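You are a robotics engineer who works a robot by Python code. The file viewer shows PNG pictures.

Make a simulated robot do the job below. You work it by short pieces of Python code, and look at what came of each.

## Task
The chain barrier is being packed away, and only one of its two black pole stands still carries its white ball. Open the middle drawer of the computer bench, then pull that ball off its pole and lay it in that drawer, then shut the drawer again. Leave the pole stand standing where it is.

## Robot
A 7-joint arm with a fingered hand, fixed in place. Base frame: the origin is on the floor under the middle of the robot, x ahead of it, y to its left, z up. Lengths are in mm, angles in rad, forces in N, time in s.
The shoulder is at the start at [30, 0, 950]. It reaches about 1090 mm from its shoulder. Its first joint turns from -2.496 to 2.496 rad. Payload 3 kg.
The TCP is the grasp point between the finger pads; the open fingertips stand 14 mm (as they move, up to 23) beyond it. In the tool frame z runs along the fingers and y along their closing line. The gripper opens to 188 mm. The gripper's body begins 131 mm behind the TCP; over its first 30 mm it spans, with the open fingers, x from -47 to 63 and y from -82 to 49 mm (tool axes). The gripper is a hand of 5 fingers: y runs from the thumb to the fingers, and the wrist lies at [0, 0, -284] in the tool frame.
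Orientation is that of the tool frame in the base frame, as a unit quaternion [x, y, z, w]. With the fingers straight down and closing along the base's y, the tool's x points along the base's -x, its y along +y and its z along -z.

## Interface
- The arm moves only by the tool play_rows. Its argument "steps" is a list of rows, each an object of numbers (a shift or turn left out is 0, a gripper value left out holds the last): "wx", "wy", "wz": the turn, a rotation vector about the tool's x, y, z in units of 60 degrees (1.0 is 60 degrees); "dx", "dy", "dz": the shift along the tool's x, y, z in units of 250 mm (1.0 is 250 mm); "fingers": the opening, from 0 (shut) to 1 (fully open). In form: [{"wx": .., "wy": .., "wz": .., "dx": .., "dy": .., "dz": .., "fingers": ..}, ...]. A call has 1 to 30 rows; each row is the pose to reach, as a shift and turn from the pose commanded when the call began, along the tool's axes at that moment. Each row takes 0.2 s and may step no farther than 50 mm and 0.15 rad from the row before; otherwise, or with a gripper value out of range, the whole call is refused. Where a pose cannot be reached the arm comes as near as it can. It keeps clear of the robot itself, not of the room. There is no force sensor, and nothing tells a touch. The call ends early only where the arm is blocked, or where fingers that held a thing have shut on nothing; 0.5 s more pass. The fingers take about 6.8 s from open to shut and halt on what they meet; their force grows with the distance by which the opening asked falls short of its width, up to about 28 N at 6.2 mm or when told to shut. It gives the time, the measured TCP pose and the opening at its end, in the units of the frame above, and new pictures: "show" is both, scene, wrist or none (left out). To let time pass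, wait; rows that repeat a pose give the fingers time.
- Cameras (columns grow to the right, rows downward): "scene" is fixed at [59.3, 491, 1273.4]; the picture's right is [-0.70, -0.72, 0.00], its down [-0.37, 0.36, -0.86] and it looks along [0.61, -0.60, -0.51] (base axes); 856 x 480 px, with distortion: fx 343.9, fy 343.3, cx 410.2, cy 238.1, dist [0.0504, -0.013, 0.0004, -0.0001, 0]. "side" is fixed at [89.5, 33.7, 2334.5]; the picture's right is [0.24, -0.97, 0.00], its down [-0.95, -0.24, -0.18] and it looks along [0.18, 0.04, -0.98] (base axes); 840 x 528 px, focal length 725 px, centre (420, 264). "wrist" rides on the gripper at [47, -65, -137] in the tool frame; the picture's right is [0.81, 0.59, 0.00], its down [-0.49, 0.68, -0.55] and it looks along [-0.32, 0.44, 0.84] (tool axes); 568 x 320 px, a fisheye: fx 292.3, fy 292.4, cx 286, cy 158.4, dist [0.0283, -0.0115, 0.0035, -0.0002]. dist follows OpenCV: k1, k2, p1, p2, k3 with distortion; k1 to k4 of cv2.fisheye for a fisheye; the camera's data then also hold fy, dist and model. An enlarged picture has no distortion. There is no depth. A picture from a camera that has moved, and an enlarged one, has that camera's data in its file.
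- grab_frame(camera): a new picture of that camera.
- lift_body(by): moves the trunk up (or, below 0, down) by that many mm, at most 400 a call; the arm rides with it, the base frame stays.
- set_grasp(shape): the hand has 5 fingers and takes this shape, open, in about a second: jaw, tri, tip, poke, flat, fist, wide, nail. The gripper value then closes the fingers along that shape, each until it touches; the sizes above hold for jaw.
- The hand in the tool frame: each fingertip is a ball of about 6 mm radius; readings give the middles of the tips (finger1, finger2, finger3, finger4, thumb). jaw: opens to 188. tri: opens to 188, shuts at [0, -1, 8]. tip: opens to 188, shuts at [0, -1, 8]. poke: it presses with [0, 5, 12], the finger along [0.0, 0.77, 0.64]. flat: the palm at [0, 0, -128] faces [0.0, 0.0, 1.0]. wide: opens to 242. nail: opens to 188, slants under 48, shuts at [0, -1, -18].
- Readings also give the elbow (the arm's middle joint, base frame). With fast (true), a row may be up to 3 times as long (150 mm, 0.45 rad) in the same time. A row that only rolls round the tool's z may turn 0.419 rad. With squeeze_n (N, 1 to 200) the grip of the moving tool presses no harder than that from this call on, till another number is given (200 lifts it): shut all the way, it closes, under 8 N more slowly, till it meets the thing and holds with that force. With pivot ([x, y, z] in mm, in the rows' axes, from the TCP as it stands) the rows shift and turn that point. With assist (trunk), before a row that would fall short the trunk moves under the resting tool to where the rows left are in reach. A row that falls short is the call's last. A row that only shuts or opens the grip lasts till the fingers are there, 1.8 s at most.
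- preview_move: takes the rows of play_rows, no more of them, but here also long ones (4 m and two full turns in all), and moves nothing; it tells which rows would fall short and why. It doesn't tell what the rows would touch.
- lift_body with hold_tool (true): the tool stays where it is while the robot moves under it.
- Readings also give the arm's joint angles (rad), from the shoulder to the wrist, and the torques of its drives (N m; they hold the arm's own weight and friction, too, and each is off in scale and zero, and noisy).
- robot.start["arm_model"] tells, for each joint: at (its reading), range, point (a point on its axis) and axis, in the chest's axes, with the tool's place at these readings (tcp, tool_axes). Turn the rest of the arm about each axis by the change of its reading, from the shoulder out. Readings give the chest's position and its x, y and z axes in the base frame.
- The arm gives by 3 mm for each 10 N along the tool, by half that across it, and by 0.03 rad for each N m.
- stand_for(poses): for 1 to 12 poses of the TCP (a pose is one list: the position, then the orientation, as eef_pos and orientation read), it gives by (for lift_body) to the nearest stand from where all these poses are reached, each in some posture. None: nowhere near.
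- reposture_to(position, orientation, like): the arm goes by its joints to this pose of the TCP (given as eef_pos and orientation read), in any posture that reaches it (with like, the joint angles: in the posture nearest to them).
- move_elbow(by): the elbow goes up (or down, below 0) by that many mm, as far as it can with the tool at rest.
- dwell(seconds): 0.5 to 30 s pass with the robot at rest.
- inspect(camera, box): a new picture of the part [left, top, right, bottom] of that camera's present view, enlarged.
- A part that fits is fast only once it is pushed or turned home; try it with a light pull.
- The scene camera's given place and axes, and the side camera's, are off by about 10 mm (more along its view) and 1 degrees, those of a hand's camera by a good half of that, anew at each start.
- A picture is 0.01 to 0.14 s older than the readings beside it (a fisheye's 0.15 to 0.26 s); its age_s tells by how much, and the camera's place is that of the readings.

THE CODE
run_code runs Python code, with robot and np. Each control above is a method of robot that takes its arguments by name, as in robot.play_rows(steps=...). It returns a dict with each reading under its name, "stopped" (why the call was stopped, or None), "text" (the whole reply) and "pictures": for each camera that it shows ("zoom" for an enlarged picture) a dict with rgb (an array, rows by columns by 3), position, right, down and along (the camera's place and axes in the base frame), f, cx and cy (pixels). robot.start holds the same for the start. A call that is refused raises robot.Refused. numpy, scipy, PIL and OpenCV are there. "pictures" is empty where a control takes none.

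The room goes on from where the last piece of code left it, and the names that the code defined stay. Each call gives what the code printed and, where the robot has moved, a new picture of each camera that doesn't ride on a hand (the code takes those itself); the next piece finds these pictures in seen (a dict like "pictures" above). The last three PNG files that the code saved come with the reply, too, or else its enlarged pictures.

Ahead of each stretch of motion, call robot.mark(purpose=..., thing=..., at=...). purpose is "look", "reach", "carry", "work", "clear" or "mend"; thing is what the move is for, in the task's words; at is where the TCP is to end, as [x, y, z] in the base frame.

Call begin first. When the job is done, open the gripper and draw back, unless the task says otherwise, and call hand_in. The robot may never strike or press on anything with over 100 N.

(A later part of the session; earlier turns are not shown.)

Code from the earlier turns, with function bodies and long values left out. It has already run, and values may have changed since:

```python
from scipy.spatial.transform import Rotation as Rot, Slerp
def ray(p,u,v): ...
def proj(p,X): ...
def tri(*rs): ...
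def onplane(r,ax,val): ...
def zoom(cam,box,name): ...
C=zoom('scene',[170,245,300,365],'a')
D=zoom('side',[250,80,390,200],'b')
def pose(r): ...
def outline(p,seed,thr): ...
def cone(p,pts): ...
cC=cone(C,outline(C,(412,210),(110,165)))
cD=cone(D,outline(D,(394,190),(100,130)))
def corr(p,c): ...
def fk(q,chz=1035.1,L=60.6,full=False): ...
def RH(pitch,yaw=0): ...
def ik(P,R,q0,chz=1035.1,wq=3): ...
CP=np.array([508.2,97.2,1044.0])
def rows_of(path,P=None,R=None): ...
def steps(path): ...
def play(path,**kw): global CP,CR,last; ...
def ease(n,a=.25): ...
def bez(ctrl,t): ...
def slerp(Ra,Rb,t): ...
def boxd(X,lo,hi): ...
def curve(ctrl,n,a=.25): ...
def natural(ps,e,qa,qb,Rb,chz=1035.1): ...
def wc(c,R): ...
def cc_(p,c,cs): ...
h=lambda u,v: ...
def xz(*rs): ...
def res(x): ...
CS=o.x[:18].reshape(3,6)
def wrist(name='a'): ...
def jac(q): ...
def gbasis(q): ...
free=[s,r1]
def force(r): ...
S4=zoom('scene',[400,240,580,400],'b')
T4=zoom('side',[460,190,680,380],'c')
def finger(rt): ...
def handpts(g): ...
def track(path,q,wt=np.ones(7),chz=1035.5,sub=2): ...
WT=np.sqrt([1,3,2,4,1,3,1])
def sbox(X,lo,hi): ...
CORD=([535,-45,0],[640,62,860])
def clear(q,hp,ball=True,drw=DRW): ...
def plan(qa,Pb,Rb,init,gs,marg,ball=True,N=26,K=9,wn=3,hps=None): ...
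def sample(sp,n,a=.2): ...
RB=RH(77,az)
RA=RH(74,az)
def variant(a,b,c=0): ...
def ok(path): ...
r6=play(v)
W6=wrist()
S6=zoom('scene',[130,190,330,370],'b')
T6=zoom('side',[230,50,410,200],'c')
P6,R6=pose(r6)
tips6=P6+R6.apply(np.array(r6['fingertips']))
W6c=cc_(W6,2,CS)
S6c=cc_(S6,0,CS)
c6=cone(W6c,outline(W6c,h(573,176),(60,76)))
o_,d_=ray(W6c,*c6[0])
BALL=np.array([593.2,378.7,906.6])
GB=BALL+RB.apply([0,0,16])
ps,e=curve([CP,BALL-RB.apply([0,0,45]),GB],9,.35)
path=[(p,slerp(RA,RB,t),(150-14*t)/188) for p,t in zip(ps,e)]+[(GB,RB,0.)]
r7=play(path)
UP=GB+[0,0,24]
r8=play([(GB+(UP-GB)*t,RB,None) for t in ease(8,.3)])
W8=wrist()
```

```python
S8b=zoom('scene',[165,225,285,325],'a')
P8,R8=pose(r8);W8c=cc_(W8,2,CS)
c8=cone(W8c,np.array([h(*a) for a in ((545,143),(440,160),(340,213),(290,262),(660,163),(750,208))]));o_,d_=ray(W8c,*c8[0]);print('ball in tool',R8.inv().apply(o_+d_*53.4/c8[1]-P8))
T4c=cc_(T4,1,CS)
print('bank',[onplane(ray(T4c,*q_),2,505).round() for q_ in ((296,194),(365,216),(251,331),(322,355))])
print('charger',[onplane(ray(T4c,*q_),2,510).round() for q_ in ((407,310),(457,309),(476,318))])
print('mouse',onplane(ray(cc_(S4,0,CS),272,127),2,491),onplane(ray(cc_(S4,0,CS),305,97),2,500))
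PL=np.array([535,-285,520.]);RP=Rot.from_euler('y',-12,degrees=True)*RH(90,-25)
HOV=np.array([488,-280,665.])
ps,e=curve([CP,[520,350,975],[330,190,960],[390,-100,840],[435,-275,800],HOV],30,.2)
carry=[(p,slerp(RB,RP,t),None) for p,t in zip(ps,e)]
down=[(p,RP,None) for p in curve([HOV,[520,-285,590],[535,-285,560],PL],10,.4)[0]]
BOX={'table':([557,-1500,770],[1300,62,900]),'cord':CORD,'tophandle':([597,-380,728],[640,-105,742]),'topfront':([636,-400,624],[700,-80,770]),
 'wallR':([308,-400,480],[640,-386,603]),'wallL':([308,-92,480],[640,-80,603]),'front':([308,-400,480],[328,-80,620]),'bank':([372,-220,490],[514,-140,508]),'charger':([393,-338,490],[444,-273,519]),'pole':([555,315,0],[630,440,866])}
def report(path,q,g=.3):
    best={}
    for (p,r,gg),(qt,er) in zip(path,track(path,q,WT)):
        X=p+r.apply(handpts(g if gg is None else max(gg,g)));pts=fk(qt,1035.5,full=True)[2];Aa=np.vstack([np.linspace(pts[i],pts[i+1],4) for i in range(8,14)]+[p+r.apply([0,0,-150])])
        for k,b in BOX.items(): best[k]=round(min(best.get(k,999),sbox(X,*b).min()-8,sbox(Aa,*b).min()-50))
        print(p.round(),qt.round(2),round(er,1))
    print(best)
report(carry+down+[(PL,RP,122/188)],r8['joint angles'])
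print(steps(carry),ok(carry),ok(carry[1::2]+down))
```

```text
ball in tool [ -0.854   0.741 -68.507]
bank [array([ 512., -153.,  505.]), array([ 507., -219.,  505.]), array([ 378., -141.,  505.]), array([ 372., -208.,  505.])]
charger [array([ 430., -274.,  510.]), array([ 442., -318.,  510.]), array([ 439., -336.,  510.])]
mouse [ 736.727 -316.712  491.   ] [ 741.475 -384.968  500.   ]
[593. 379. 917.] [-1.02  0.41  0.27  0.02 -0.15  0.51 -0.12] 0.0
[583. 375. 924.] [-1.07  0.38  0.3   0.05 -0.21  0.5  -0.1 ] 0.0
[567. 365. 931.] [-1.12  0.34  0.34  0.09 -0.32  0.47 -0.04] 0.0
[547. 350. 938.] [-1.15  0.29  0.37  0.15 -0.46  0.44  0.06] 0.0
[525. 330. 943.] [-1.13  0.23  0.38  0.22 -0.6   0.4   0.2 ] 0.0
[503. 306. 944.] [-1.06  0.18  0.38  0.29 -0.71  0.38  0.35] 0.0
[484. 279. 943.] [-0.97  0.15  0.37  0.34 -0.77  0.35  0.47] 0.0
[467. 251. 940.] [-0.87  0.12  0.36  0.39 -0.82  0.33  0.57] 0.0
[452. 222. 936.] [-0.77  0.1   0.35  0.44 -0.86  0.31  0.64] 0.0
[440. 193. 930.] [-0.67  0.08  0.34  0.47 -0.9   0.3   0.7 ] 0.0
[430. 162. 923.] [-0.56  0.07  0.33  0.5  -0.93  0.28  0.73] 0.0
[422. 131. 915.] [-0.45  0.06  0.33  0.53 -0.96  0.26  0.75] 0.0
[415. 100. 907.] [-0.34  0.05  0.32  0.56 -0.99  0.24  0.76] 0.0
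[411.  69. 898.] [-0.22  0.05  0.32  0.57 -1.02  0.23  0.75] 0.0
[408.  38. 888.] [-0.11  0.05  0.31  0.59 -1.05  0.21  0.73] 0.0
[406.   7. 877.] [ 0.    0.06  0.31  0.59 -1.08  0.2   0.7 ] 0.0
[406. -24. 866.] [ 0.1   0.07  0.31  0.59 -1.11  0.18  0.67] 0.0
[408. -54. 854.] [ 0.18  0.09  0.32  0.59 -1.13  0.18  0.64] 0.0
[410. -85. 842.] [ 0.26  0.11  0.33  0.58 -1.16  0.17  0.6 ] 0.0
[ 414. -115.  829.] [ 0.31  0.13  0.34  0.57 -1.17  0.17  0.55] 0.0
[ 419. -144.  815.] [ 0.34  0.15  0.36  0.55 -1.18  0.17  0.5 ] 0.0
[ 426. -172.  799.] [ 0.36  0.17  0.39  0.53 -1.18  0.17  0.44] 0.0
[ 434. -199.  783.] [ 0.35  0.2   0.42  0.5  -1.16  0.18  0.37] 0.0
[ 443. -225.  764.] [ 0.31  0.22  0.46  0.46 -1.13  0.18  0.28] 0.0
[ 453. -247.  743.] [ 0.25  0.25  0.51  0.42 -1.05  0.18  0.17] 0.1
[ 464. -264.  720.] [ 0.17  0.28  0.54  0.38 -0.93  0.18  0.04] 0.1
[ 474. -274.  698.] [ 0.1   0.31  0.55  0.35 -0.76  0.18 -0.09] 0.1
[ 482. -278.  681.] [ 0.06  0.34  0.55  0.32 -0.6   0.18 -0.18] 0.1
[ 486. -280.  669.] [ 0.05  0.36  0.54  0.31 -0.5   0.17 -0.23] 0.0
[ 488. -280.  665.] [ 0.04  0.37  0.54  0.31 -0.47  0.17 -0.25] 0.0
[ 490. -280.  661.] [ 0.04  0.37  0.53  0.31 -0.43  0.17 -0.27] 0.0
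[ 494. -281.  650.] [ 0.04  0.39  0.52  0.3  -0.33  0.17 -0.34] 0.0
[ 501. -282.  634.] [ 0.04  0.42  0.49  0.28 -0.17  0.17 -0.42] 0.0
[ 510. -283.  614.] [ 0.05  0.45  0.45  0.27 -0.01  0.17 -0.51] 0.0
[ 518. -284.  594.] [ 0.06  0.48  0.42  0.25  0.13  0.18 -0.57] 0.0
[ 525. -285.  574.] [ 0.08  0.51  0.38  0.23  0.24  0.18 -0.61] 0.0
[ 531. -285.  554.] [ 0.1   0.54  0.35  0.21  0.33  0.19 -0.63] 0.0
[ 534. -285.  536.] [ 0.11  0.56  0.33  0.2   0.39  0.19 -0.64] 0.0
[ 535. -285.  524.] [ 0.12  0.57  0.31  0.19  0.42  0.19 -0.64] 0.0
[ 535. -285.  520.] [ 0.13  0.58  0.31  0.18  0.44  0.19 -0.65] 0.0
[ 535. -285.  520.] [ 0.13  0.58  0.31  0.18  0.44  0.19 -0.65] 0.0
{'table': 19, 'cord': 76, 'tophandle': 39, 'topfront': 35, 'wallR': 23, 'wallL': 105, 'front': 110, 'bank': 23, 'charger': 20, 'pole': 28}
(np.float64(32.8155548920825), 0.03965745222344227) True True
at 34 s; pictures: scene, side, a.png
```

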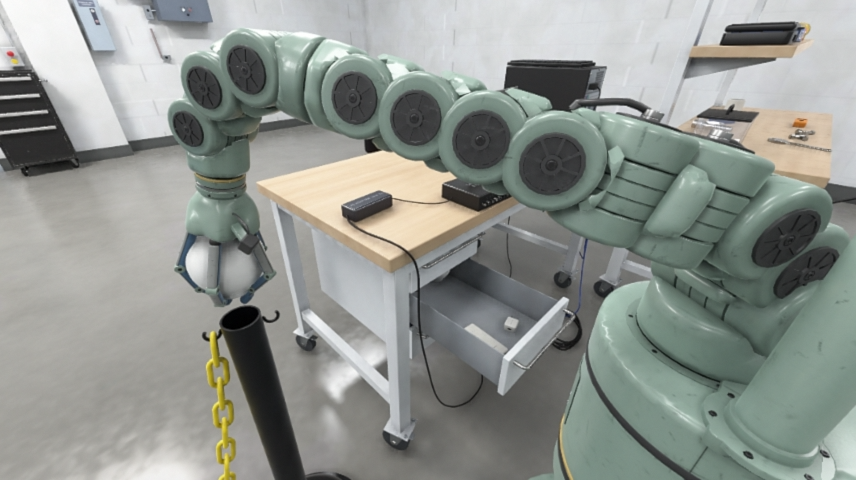

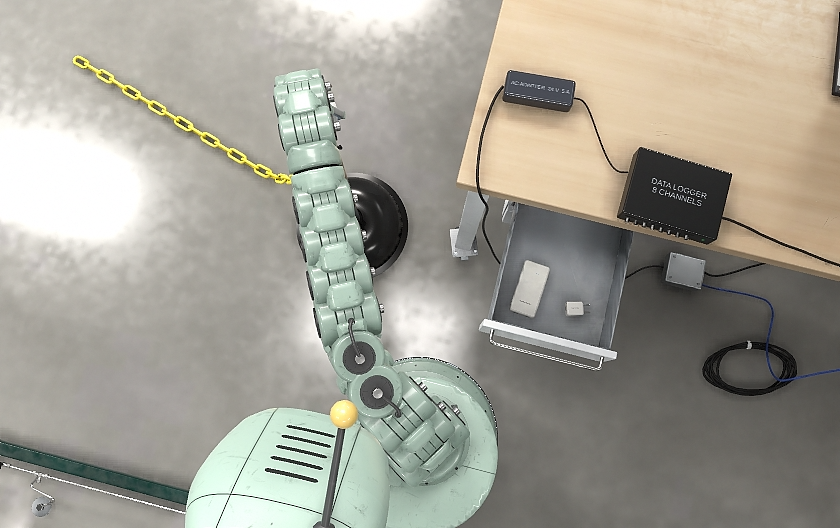

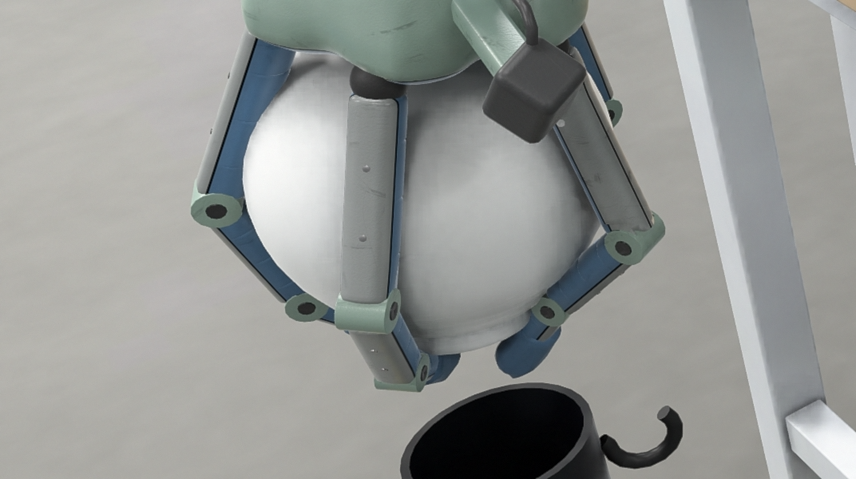

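```python
PL=np.array([535,-284,522.5]);RP=Rot.from_euler('y',-15,degrees=True)*RH(90,-25)
HOV=np.array([485,-280,650.])
ps,e=curve([CP,[530,350,985],[330,190,960],[385,-100,840],[425,-275,790],HOV],29,.2)
carry=[(p,slerp(RB,RP,t),None) for p,t in zip(ps,e)]
down=[(p,RP,None) for p in curve([HOV,[515,-284,590],[532,-284,555],PL],10,.4)[0]]
import io,contextlib
def rep(*a,**k):
    b=io.StringIO()
    with contextlib.redirect_stdout(b): report(*a,**k)
    L=b.getvalue().splitlines();print('\n'.join(L[:-1:4]+L[-2:]));return eval(L[-1])
b=rep(carry+down+[(PL,RP,122/188)],r8['joint angles'])
assert b['table']>=30 and ok(carry) and ok(carry[::2]+down)
robot.mark(purpose='carry',thing='white ball',at=HOV.tolist())
r9=play(carry);print(force(r9))
W9=wrist();S9=zoom('scene',[400,200,580,380],'b');T9=zoom('side',[460,160,700,380],'c')
```

```text
[593. 379. 918.] [-1.02  0.41  0.27  0.02 -0.15  0.52 -0.12] 0.0
[523. 324. 947.] [-1.11  0.22  0.38  0.23 -0.62  0.4   0.22] 0.0
[449. 210. 937.] [-0.72  0.09  0.34  0.45 -0.88  0.3   0.67] 0.0
[412.  83. 902.] [-0.25  0.05  0.3   0.58 -1.    0.21  0.77] 0.0
[403. -46. 855.] [ 0.21  0.08  0.27  0.61 -1.13  0.14  0.67] 0.0
[ 419. -168.  795.] [ 0.44  0.17  0.33  0.56 -1.21  0.12  0.51] 0.0
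[ 458. -263.  709.] [ 0.27  0.29  0.52  0.41 -1.01  0.14  0.1 ] 0.1
[ 485. -280.  650.] [ 0.08  0.37  0.55  0.33 -0.44  0.13 -0.32] 0.0
[ 507. -282.  606.] [ 0.06  0.45  0.48  0.29  0.09  0.14 -0.65] 0.0
[ 533. -284.  537.] [ 0.08  0.55  0.37  0.22  0.52  0.17 -0.81] 0.0
[ 535. -284.  522.] [ 0.09  0.57  0.35  0.2   0.57  0.18 -0.82] 0.0
{'table': 31, 'cord': 82, 'tophandle': 49, 'topfront': 38, 'wallR': 24, 'wallL': 104, 'front': 100, 'bank': 24, 'charger': 21, 'pole': 29}
time_s: 40.8
eef_pos: [483.8, -280.7, 652.2]
orientation: [0.836, 0.534, 0.107, 0.07]
width: 48.1
shape: jaw
fingertips: [[13.0, -4.4, -0.1], [7.0, 8.6, 0.1], [-8.1, 11.5, 0.7], [-9.8, -3.1, -1.5], [-0.4, -22.7, 2.8]]
joint angles: [0.133, 0.37, 0.511, 0.339, -0.435, 0.127, -0.297]
joint torques: [0.27, -12.4, -2.26, -2.44, 0.06, -0.03, -0.08]
elbow: [303.4, -235.0, 1131.9]
joints allow a turn about the tool's z of: [3.316, -2.618]
trunk travel left (down, up): [-59.0, 431.0]
chest position: [0.1, 0.3, 1035.8]
chest axes: [[1.0, 0.0, 0.0], [0.0, 1.0, 0.0], [0.0, 0.0, 1.0]]
stopped None err [-1.2 -0.7  2.2] [-0.003  0.005  0.002]
[ 0.31  -0.831 -1.246]
at 41 s; pictures: scene, side, a.png, b.png, c.png
```

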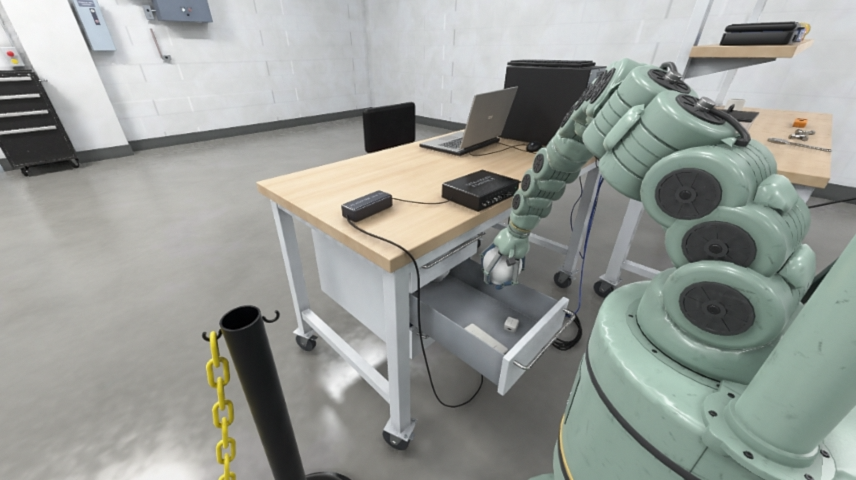

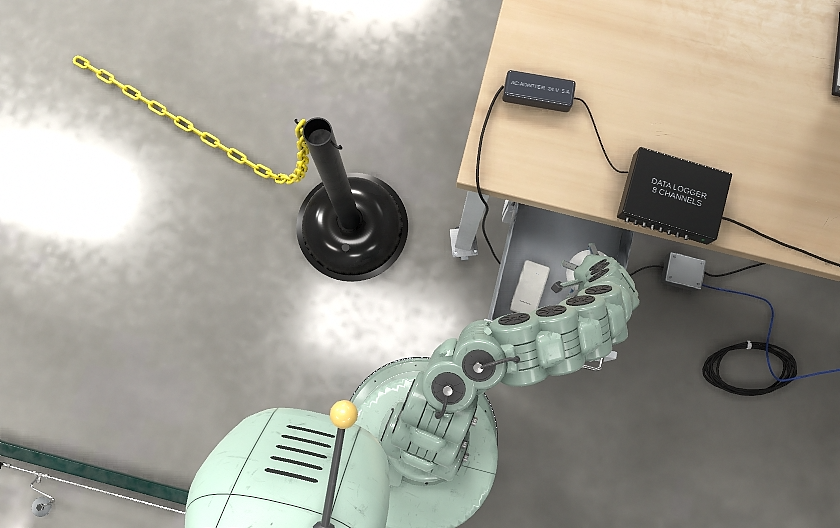

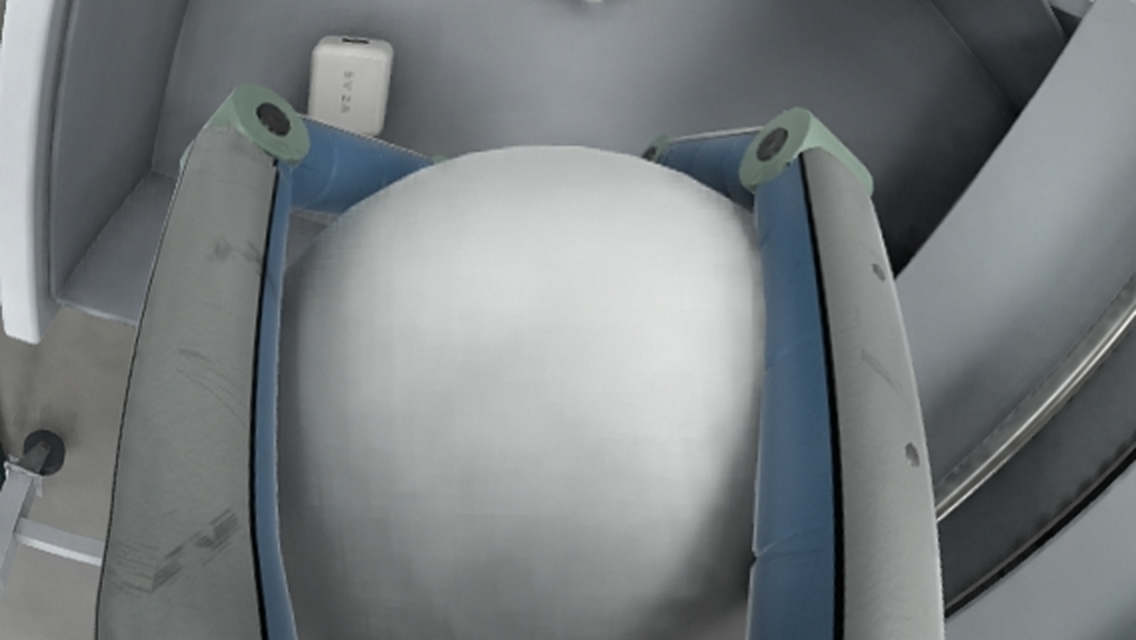

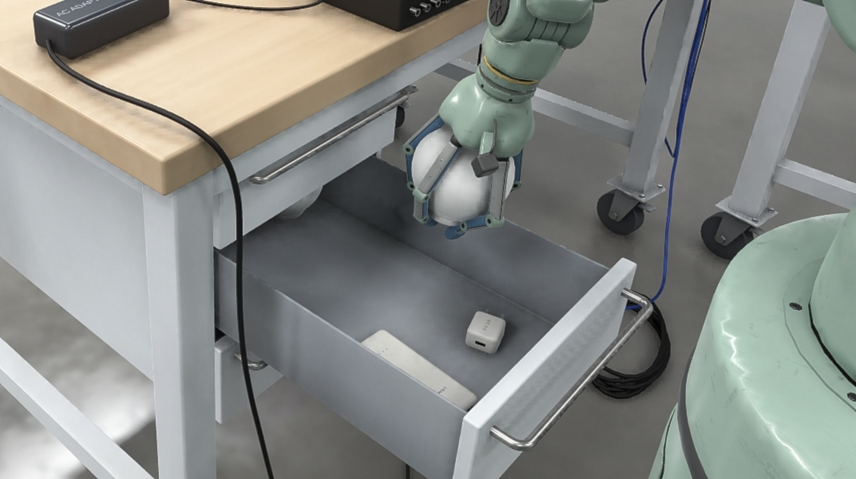

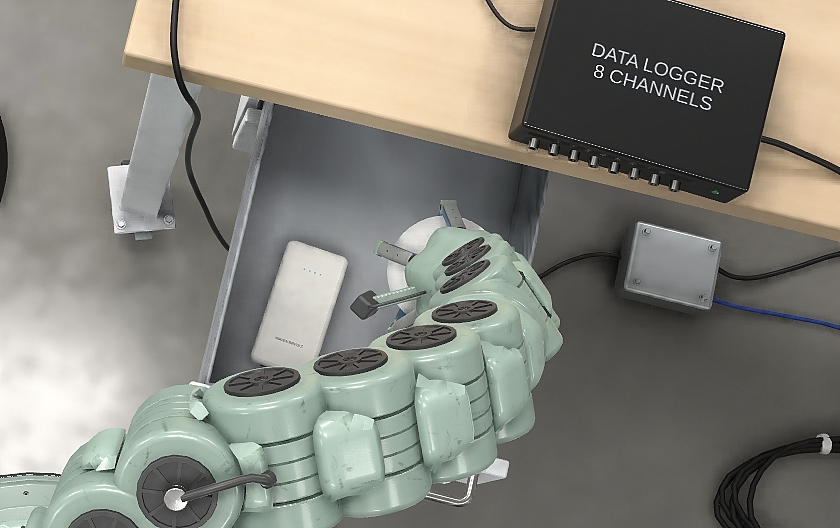

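```python
W9c=cc_(W9,2,CS);S9c=cc_(S9,0,CS)
a=tri(ray(W9c,*h(347,92)),ray(S9c,487,324),ray(T4c,434,328));print('charger top',a)
print('floor corner',onplane(ray(W9c,*h(152,173)),1,-387),onplane(ray(S9c,550,322),1,-387))
assert abs(a[0][2]-517)<5
PL0=PL-[0,0,6]
down=[(p,RP,None) for p in curve([CP,[515,-284,590],[532,-284,555],PL0],10,.4)[0]]
assert ok(down)
robot.mark(purpose='carry',thing='white ball',at=PL0.tolist())
r10=play(down);print(force(r10))
W10=wrist();S10=zoom('scene',[410,240,530,350],'b');T10=zoom('side',[490,170,690,340],'c')
```

```text
charger top (array([ 417.518, -298.956,  521.646]), [0.2, 1.0, 0.8])
floor corner [ 327.026 -387.     488.116] [ 378.996 -387.     491.925]
time_s: 43.2
eef_pos: [535.5, -283.9, 517.7]
orientation: [0.836, 0.534, 0.108, 0.071]
width: 48.1
shape: jaw
fingertips: [[13.0, -4.4, -0.1], [7.0, 8.6, 0.1], [-8.1, 11.5, 0.7], [-9.8, -3.1, -1.5], [-0.4, -22.7, 2.8]]
joint angles: [0.093, 0.576, 0.342, 0.201, 0.572, 0.175, -0.808]
joint torques: [0.29, -13.85, 1.7, -3.71, 0.23, 0.19, -0.13]
elbow: [381.6, -196.5, 997.8]
joints allow a turn about the tool's z of: [3.84, -3.142]
trunk travel left (down, up): [-59.0, 431.0]
chest position: [0.1, 0.3, 1035.8]
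chest axes: [[1.0, 0.0, 0.0], [0.0, 1.0, 0.0], [0.0, 0.0, 1.0]]
stopped None err [0.5 0.1 1.2] [-0.004  0.003  0.002]
[ 1.929 -0.245 -2.778]
at 43 s; pictures: scene, side, a.png, b.png, c.png
```

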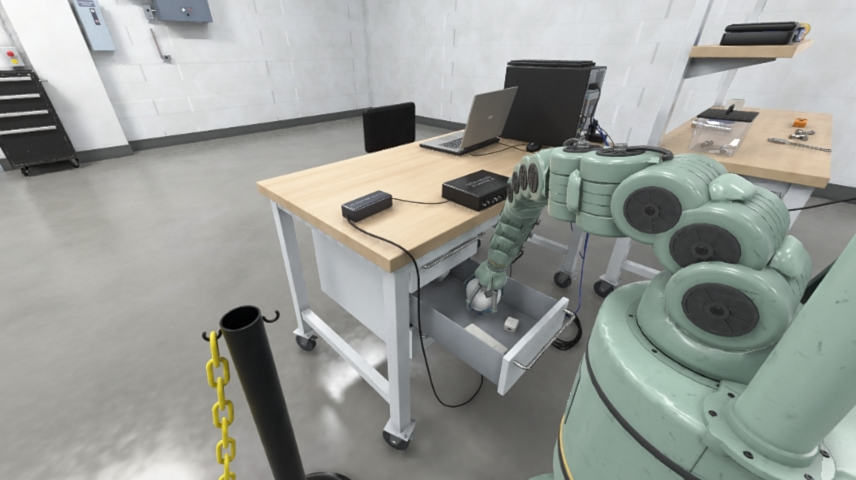

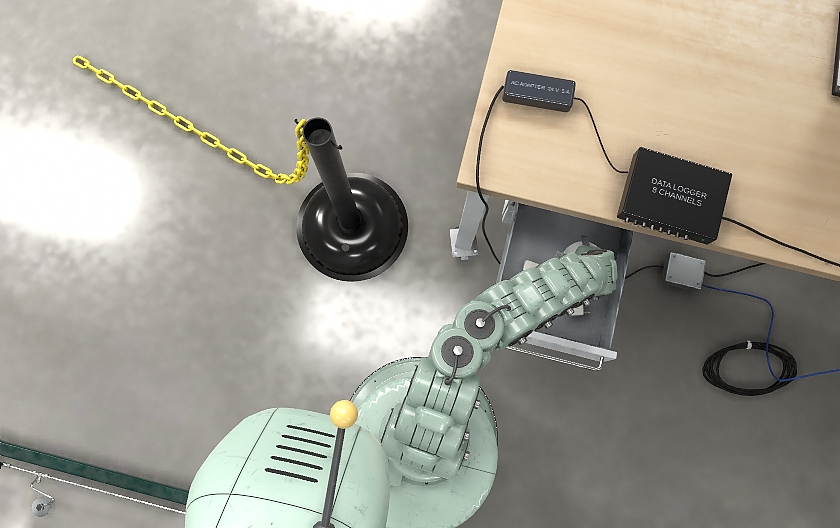

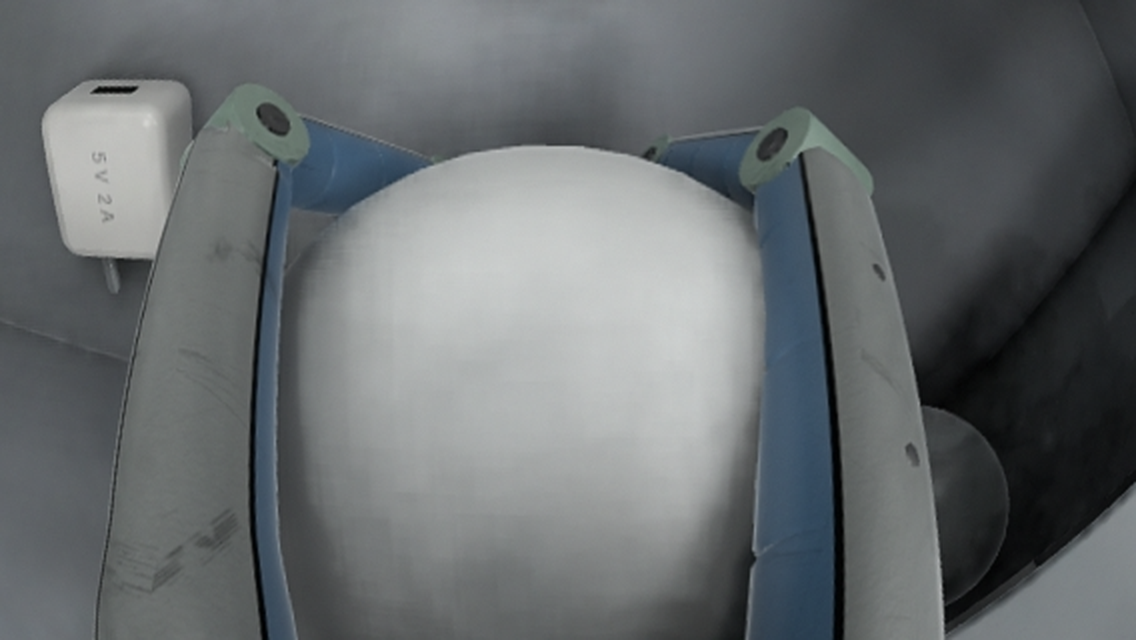

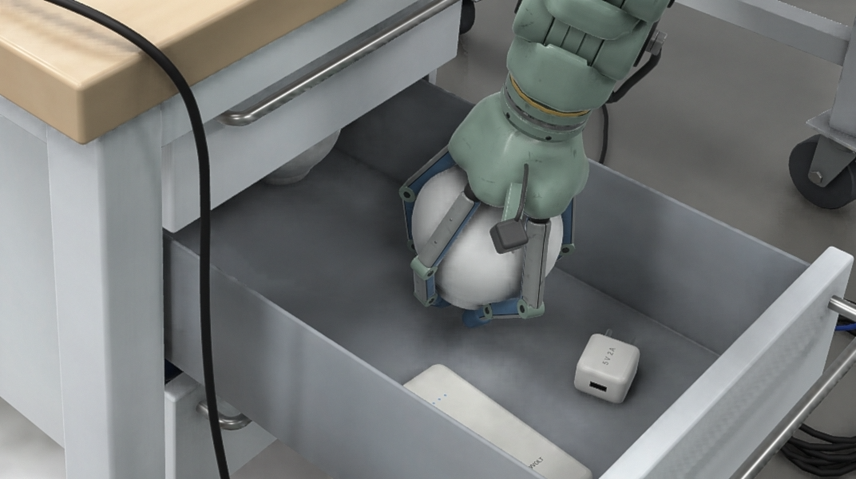

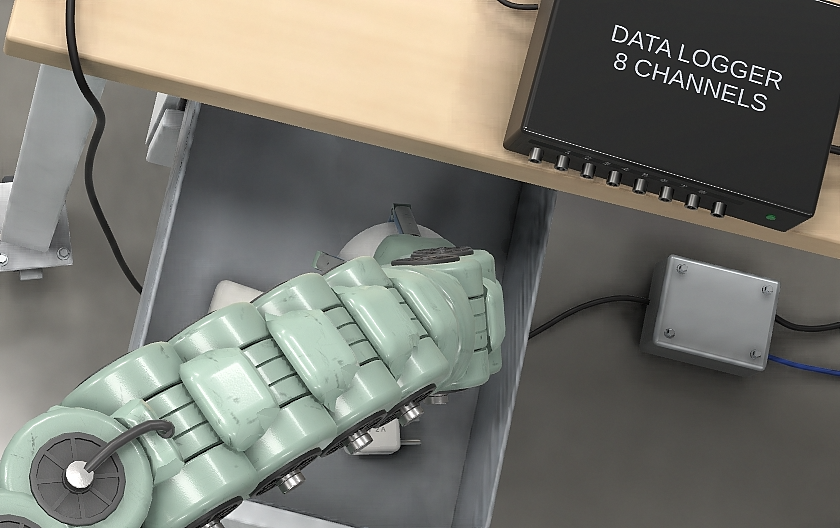

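```python
gs=np.linspace(.24,.67,19)
path=[(PL0+[0,0,7*(i+1)/19],RP,g) for i,g in enumerate(gs)]
robot.mark(purpose='carry',thing='white ball',at=path[-1][0].tolist())
r11=play(path);print(force(r11))
W11=wrist();S11=zoom('scene',[410,240,530,350],'b');T11=zoom('side',[490,170,690,340],'c')
```

```text
time_s: 48.4
eef_pos: [534.9, -283.4, 526.3]
orientation: [0.836, 0.534, 0.106, 0.069]
width: 128.6
shape: jaw
fingertips: [[66.5, -21.3, 7.2], [41.5, 55.3, 8.2], [-40.5, 55.7, 8.6], [-65.8, -19.9, 8.0], [0.3, -77.1, 6.6]]
joint angles: [0.086, 0.569, 0.351, 0.202, 0.529, 0.178, -0.784]
joint torques: [-0.47, -4.12, 1.72, 3.41, -0.16, 1.22, -0.06]
elbow: [377.6, -194.4, 1002.6]
joints allow a turn about the tool's z of: [3.84, -3.142]
trunk travel left (down, up): [-59.0, 431.0]
chest position: [0.0, 0.4, 1035.8]
chest axes: [[1.0, 0.0, 0.0001], [0.0, 1.0, -0.0001], [-0.0001, 0.0001, 1.0]]
stopped None err [-0.1  0.6  2.8] [-0.003  0.008  0.002]
[ 2.488 -0.504  3.237]
at 48 s; pictures: scene, side, a.png, b.png, c.png
```

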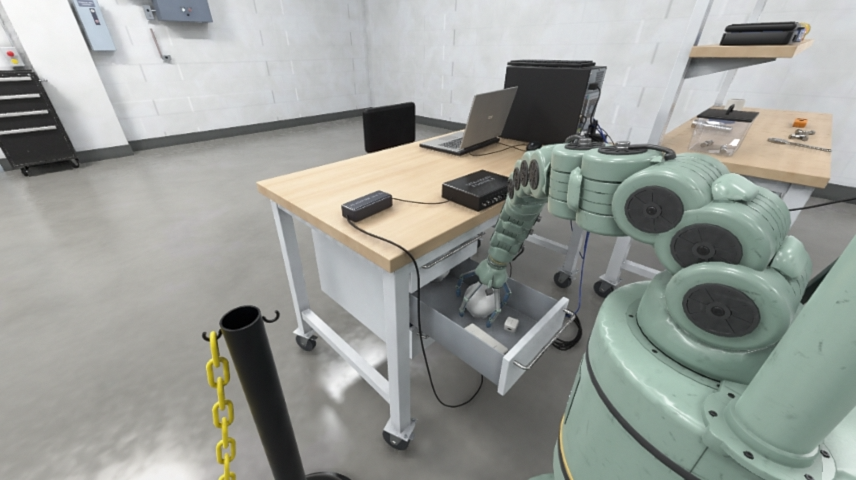

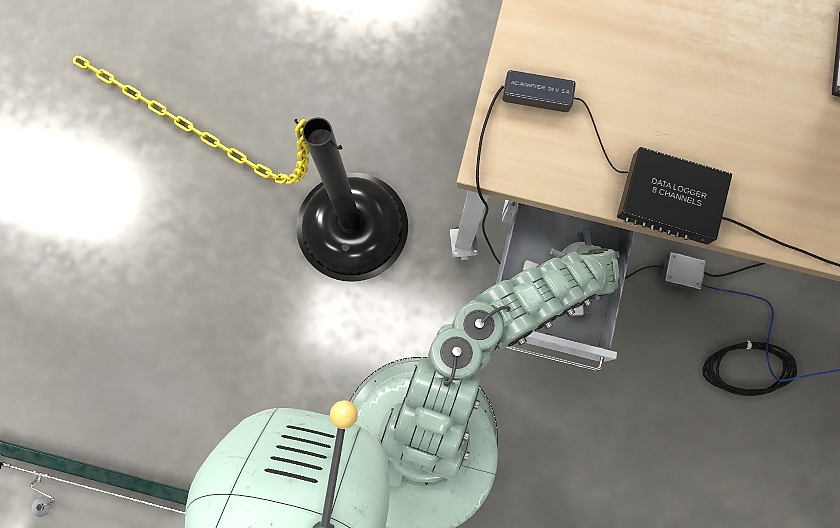

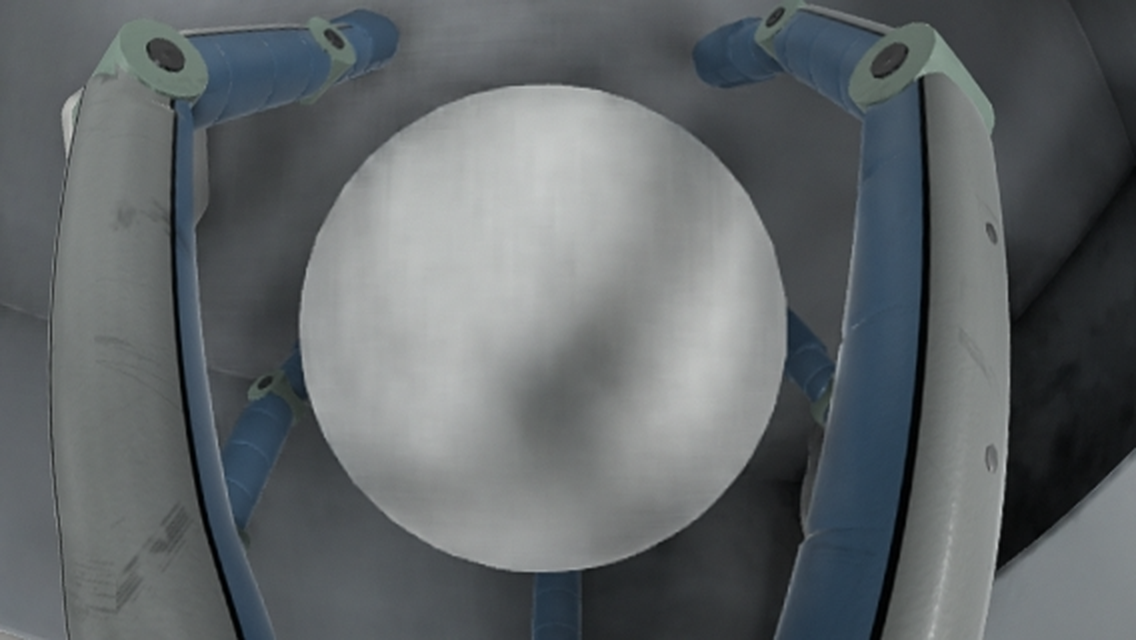

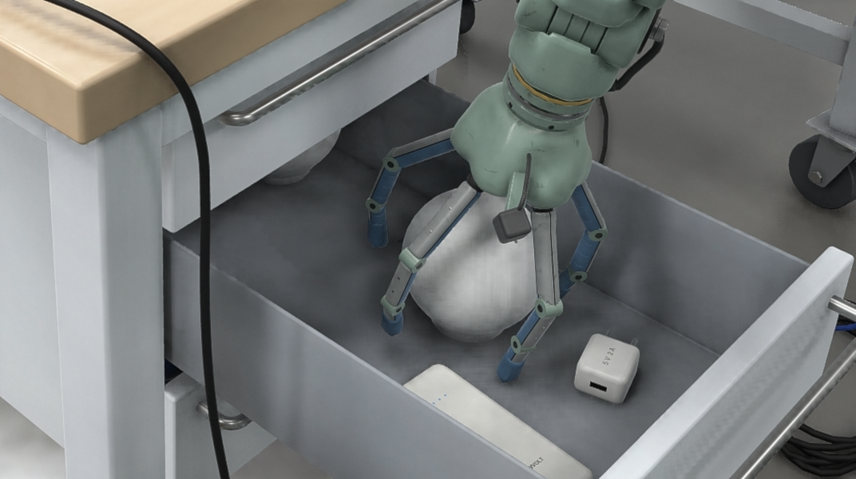

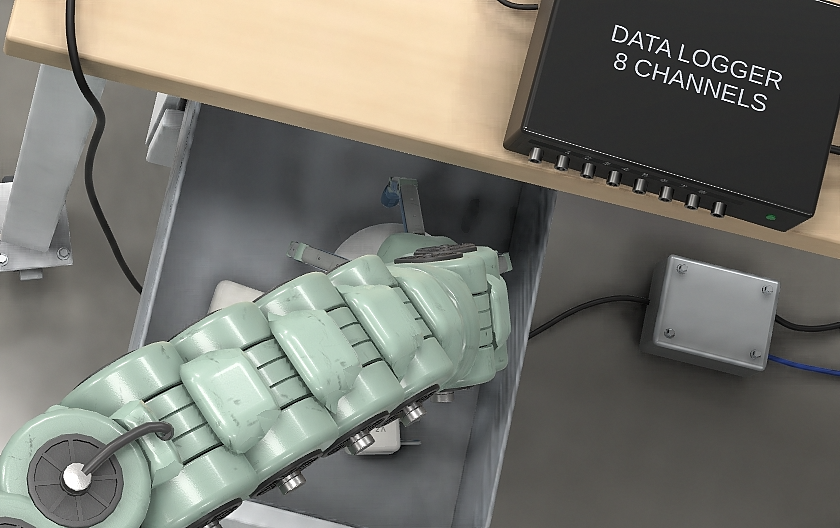

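```python
P11,R11=pose(r11);W11c=cc_(W11,2,CS)
c11=cone(W11c,outline(W11c,h(543,328),(112,130)));o_,d_=ray(W11c,*c11[0]);BD=o_+d_*53.4/c11[1];bt=R11.inv().apply(BD-P11);print('ball',BD,bt)
UPD=CP+RP.apply([bt[0],bt[1],-105])+[-8,0,0]
lift=[(p,RP,.72) for p in curve([CP,CP+RP.apply([bt[0],bt[1],-15]),CP+RP.apply([bt[0],bt[1],-70]),UPD],9,.4)[0]]
print([round(np.linalg.norm(p+r.apply(handpts(.7))-BD,axis=1).min()-60.5,1) for p,r,g in lift]);rep(lift,r11['joint angles']);print(ok(lift))
```

```text
ball [ 525.692 -285.892  550.328] [ -3.524  -1.547 -25.565]
[np.float64(16.1), np.float64(14.0), np.float64(11.3), np.float64(10.4), np.float64(13.2), np.float64(19.2), np.float64(26.5), np.float64(32.3), np.float64(34.4)]
[ 534. -284.  527.] [ 0.09  0.57  0.35  0.21  0.56  0.17 -0.82] 0.0
[ 514. -286.  582.] [ 0.08  0.48  0.43  0.26  0.28  0.15 -0.76] 0.0
[ 497. -287.  624.] [ 0.1   0.42  0.49  0.31 -0.08  0.13 -0.55] 0.0
[ 497. -287.  624.] [ 0.1   0.42  0.49  0.31 -0.08  0.13 -0.55] 0.0
{'table': 33, 'cord': 148, 'tophandle': 35, 'topfront': 36, 'wallR': 18, 'wallL': 101, 'front': 81, 'bank': 24, 'charger': 19, 'pole': 502}
True
at 48 s; pictures: scene, side
```

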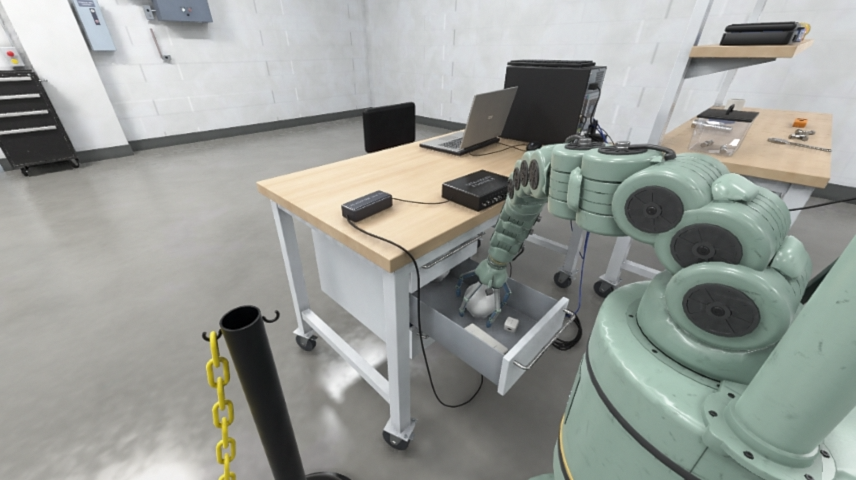

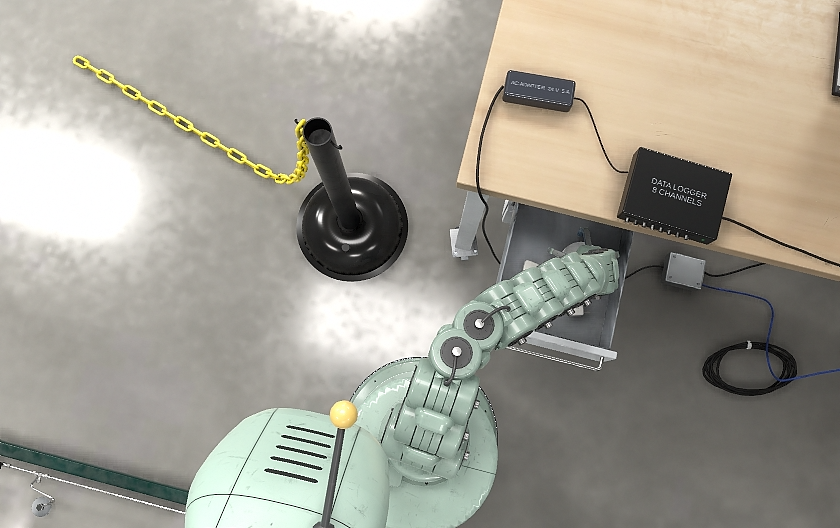

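```python
robot.mark(purpose='clear',thing='white ball',at=UPD.tolist())
r12=play(lift);free.append(r12)
S12=zoom('scene',[400,240,580,400],'b')
q12=np.array(r12['joint angles'])
G_=.72;rt=(188*G_+12)/2
RS=RH(40);tipoff=RS.apply([0,.809*rt,8]);print(tipoff)
CON=np.array([301,-246,600.])-tipoff;PREC=CON+[-26,0,36];print(CON,PREC)
hp=handpts(G_)
cands={}
for nm,roll,qe_ in (('a',0,[1.5,.5,.45,.53,-1.9,-.17,-.64]),('b',72,[1.5,.5,.45,.53,1.24,.17,-2.5]),('c',-72,[1.5,.5,.45,.53,-1.9,-.17,-1.9])):
    Rr=RS*Rot.from_euler('z',roll,degrees=True);qe_,er=ik(PREC,Rr,np.array(qe_))
    sp=plan(q12,PREC,Rr,[q12,(q12+qe_)/2+[0,-.1,0,.1,0,0,0],qe_],lambda t:G_,lambda t:np.array([20,60,min(30,-45+400*t,8+150*(1-t)),0,25]),ball=False)
    Q=sample(sp,20,.3);path=[(fk(q,1035.5)[0],Rot.from_matrix(fk(q,1035.5)[1]),None) for q in Q];path[-1]=(PREC,Rr,None);cands[nm]=(path,Q)
    print(nm,er,steps(path),robot.preview_move(steps=rows_of(path+[(CON,Rr,None),(CON+[170,0,0],Rr,None),(CON+[335,0,0],Rr,None)]))['text'][:150])
    for (p,r,g),q,(qt,er) in list(zip(path,Q,track(path,q12,WT)))[1::2]: print(p.round(),r.as_matrix()[:,2].round(2),q.round(2),qt.round(2),round(er,1),clear(qt,hp).round()[[0,2,4]])
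```

```text
time_s: 50.5
eef_pos: [497.1, -287.3, 624.0]
orientation: [0.835, 0.534, 0.11, 0.072]
width: 135.9
shape: jaw
fingertips: [[70.1, -23.4, 7.9], [42.9, 60.1, 7.8], [-42.9, 60.2, 7.9], [-70.2, -22.3, 7.9], [0.0, -73.6, 7.4]]
joint angles: [0.049, 0.419, 0.524, 0.297, -0.098, 0.141, -0.571]
joint torques: [0.14, -11.37, -1.53, -2.31, 0.16, -0.06, -0.12]
elbow: [326.6, -223.0, 1103.4]
joints allow a turn about the tool's z of: [3.665, -2.443]
trunk travel left (down, up): [-59.0, 431.0]
chest position: [0.0, 0.3, 1036.0]
chest axes: [[1.0, 0.0, 0.0001], [0.0, 1.0, 0.0], [-0.0001, 0.0, 1.0]]
stopped None err [ 0.069 -0.76  -0.174] [-0.004 -0.002  0.003]
[44.443  0.    40.519]
[ 256.557 -246.     559.481] [ 230.557 -246.     595.481]
a 0.021779009083285387 (np.float64(23.50040127296832), 0.07214895873221562) every row is in reach
fingertips at the last pose, as now bent (base frame): [[583.0, -176.0, 537.0], [636.0, -203.0, 601.0], [636.0, -289.0, 601.0], 
[ 486. -287.  631.] [ 0.26  0.02 -0.97] [ 0.11  0.4   0.51  0.31 -0.15  0.14 -0.56] [ 0.07  0.41  0.54  0.3  -0.16  0.15 -0.57] 0.0 [ 21. -22. 275.]
[ 464. -288.  655.] [ 0.27  0.05 -0.96] [ 0.26  0.37  0.48  0.35 -0.28  0.13 -0.54] [ 0.15  0.36  0.57  0.33 -0.36  0.15 -0.54] 0.0 [ 18.   2. 255.]
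[ 428. -289.  683.] [ 0.3   0.08 -0.95] [ 0.46  0.32  0.45  0.41 -0.44  0.11 -0.52] [ 0.36  0.31  0.55  0.4  -0.64  0.13 -0.43] 0.1 [ 41.  29. 221.]
[ 385. -289.  697.] [ 0.36  0.08 -0.93] [ 0.7   0.3   0.42  0.48 -0.61  0.06 -0.52] [ 0.66  0.29  0.48  0.48 -0.81  0.08 -0.39] 0.0 [ 80.  38. 179.]
[ 340. -286.  698.] [ 0.43  0.08 -0.9 ] [ 0.94  0.3   0.4   0.54 -0.81  0.02 -0.55] [ 0.93  0.3   0.41  0.54 -0.92  0.02 -0.45] 0.0 [128.  33. 137.]
[ 298. -283.  691.] [ 0.5   0.07 -0.87] [ 1.18  0.31  0.38  0.58 -1.03 -0.03 -0.58] [ 1.18  0.31  0.37  0.58 -1.04 -0.03 -0.57] 0.0 [175.  34. 100.]
[ 260. -275.  673.] [ 0.58  0.05 -0.82] [ 1.4   0.35  0.34  0.59 -1.26 -0.08 -0.63] [ 1.4   0.35  0.38  0.59 -1.24 -0.06 -0.7 ] 0.0 [219.  30.  69.]
[ 240. -262.  639.] [ 0.67  0.03 -0.74] [ 1.57  0.43  0.3   0.57 -1.49 -0.14 -0.67] [ 1.55  0.43  0.35  0.57 -1.55 -0.13 -0.67] 0.0 [254.  31.  45.]
[ 233. -250.  607.] [ 0.74  0.01 -0.67] [ 1.64  0.5   0.28  0.54 -1.65 -0.2  -0.68] [ 1.62  0.5   0.3   0.54 -1.68 -0.2  -0.67] 0.0 [276.  17.  30.]
[ 231. -246.  595.] [ 0.77  0.   -0.64] [ 1.65  0.52  0.27  0.52 -1.7  -0.22 -0.68] [ 1.64  0.52  0.29  0.52 -1.72 -0.22 -0.68] 0.0 [284.   8.  25.]
b 0.019458025568396563 (np.float64(25.789265745946892), 0.08125934071485139) every row is in reach
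fingertips at the last pose, as now bent (base frame): [[636.0, -202.0, 601.0], [636.0, -289.0, 601.0], [583.0, -316.0, 538.0], 
[ 486. -288.  630.] [ 0.27  0.03 -0.96] [ 0.14  0.41  0.49  0.32 -0.1   0.13 -0.59] [ 0.08  0.41  0.54  0.3  -0.12  0.15 -0.6 ] 0.0 [ 22. -23. 275.]
[ 462. -291.  655.] [ 0.31  0.07 -0.95] [ 0.36  0.37  0.43  0.37 -0.08  0.11 -0.63] [ 0.17  0.36  0.58  0.33 -0.28  0.15 -0.57] 0.0 [ 19.  -0. 255.]
[ 426. -294.  689.] [ 0.37  0.09 -0.92] [ 0.61  0.33  0.38  0.44  0.01  0.08 -0.75] [ 0.46  0.31  0.55  0.41 -0.53  0.11 -0.4 ] 0.1 [ 40.  28. 223.]
[ 381. -293.  706.] [ 0.43  0.11 -0.9 ] [ 0.82  0.3   0.37  0.49  0.19  0.06 -0.98] [ 0.73  0.29  0.51  0.48 -0.61  0.08 -0.35] 0.0 [ 81.  40. 185.]
[ 335. -290.  706.] [ 0.5   0.12 -0.86] [ 1.02  0.3   0.4   0.53  0.35  0.05 -1.26] [ 0.97  0.29  0.53  0.52 -0.67  0.06 -0.39] 0.0 [129.  35. 147.]
[ 292. -284.  697.] [ 0.57  0.12 -0.82] [ 1.23  0.32  0.44  0.56  0.49  0.04 -1.55] [ 1.18  0.32  0.57  0.55 -0.74  0.06 -0.47] 0.0 [176.  32. 110.]
[ 253. -277.  677.] [ 0.64  0.09 -0.76] [ 1.42  0.37  0.47  0.56  0.64  0.06 -1.86] [ 1.36  0.36  0.63  0.56 -0.64  0.06 -0.75] 0.3 [223.  35.  76.]
[ 233. -263.  641.] [ 0.71  0.05 -0.7 ] [ 1.51  0.43  0.5   0.54  0.82  0.1  -2.15] [ 1.44  0.43  0.63  0.53  0.25  0.09 -1.71] 0.2 [259.  31.  49.]
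[ 231. -251.  608.] [ 0.75  0.02 -0.66] [ 1.48  0.49  0.52  0.51  0.96  0.16 -2.31] [ 1.38  0.49  0.63  0.5   0.68  0.15 -2.12] 0.0 [278.  19.  36.]
[ 231. -246.  595.] [ 0.77  0.   -0.64] [ 1.46  0.52  0.52  0.5   1.01  0.19 -2.36] [ 1.35  0.51  0.63  0.49  0.79  0.18 -2.21] 0.0 [284.   8.  31.]
c 0.02209102954244836 (np.float64(24.666916535167125), 0.12926041210660413) every row is in reach
fingertips at the last pose, as now bent (base frame): [[550.0, -246.0, 499.0], [583.0, -175.0, 538.0], [636.0, -202.0, 601.0], 
[ 486. -287.  632.] [ 0.26  0.02 -0.97] [ 0.11  0.4   0.51  0.31 -0.15  0.14 -0.59] [ 0.07  0.4   0.54  0.3  -0.16  0.14 -0.6 ] 0.0 [ 21. -21. 273.]
[ 463. -290.  657.] [ 0.27  0.05 -0.96] [ 0.28  0.36  0.47  0.36 -0.29  0.13 -0.65] [ 0.17  0.36  0.56  0.34 -0.38  0.15 -0.64] 0.0 [ 19.   3. 250.]
[ 426. -293.  687.] [ 0.3   0.06 -0.95] [ 0.5   0.32  0.43  0.43 -0.47  0.1  -0.74] [ 0.41  0.31  0.52  0.41 -0.68  0.12 -0.64] 0.0 [ 50.  30. 215.]
[ 381. -293.  701.] [ 0.36  0.06 -0.93] [ 0.74  0.29  0.39  0.5  -0.65  0.05 -0.9 ] [ 0.71  0.29  0.44  0.49 -0.9   0.06 -0.72] 0.0 [ 87.  38. 180.]
[ 336. -290.  701.] [ 0.43  0.06 -0.9 ] [ 0.98  0.29  0.37  0.55 -0.85 -0.   -1.08] [ 0.98  0.29  0.36  0.55 -1.07 -0.   -0.87] 0.0 [129.  35. 155.]
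[ 294. -285.  690.] [ 0.5   0.06 -0.86] [ 1.21  0.31  0.34  0.58 -1.08 -0.05 -1.29] [ 1.23  0.32  0.27  0.58 -1.21 -0.08 -1.06] 0.0 [172.  30. 136.]
[ 258. -275.  670.] [ 0.58  0.05 -0.81] [ 1.42  0.36  0.33  0.59 -1.33 -0.09 -1.5 ] [ 1.45  0.36  0.17  0.59 -1.29 -0.15 -1.33] 0.0 [215.  40. 105.]
[ 234. -262.  639.] [ 0.67  0.04 -0.74] [ 1.57  0.43  0.33  0.57 -1.58 -0.13 -1.71] [ 1.64  0.42  0.1   0.57 -1.35 -0.21 -1.66] 0.0 [254.  30.  77.]
[ 230. -251.  608.] [ 0.74  0.01 -0.67] [ 1.61  0.49  0.33  0.53 -1.75 -0.19 -1.85] [ 1.75  0.49  0.08  0.54 -1.42 -0.25 -1.89] 0.0 [277.  16.  55.]
[ 231. -246.  595.] [ 0.77 -0.   -0.64] [ 1.6   0.52  0.34  0.52 -1.8  -0.21 -1.9 ] [ 1.79  0.52  0.07  0.53 -1.45 -0.27 -1.97] 0.0 [284.   8.  46.]
at 51 s; pictures: scene, side, b.png
```

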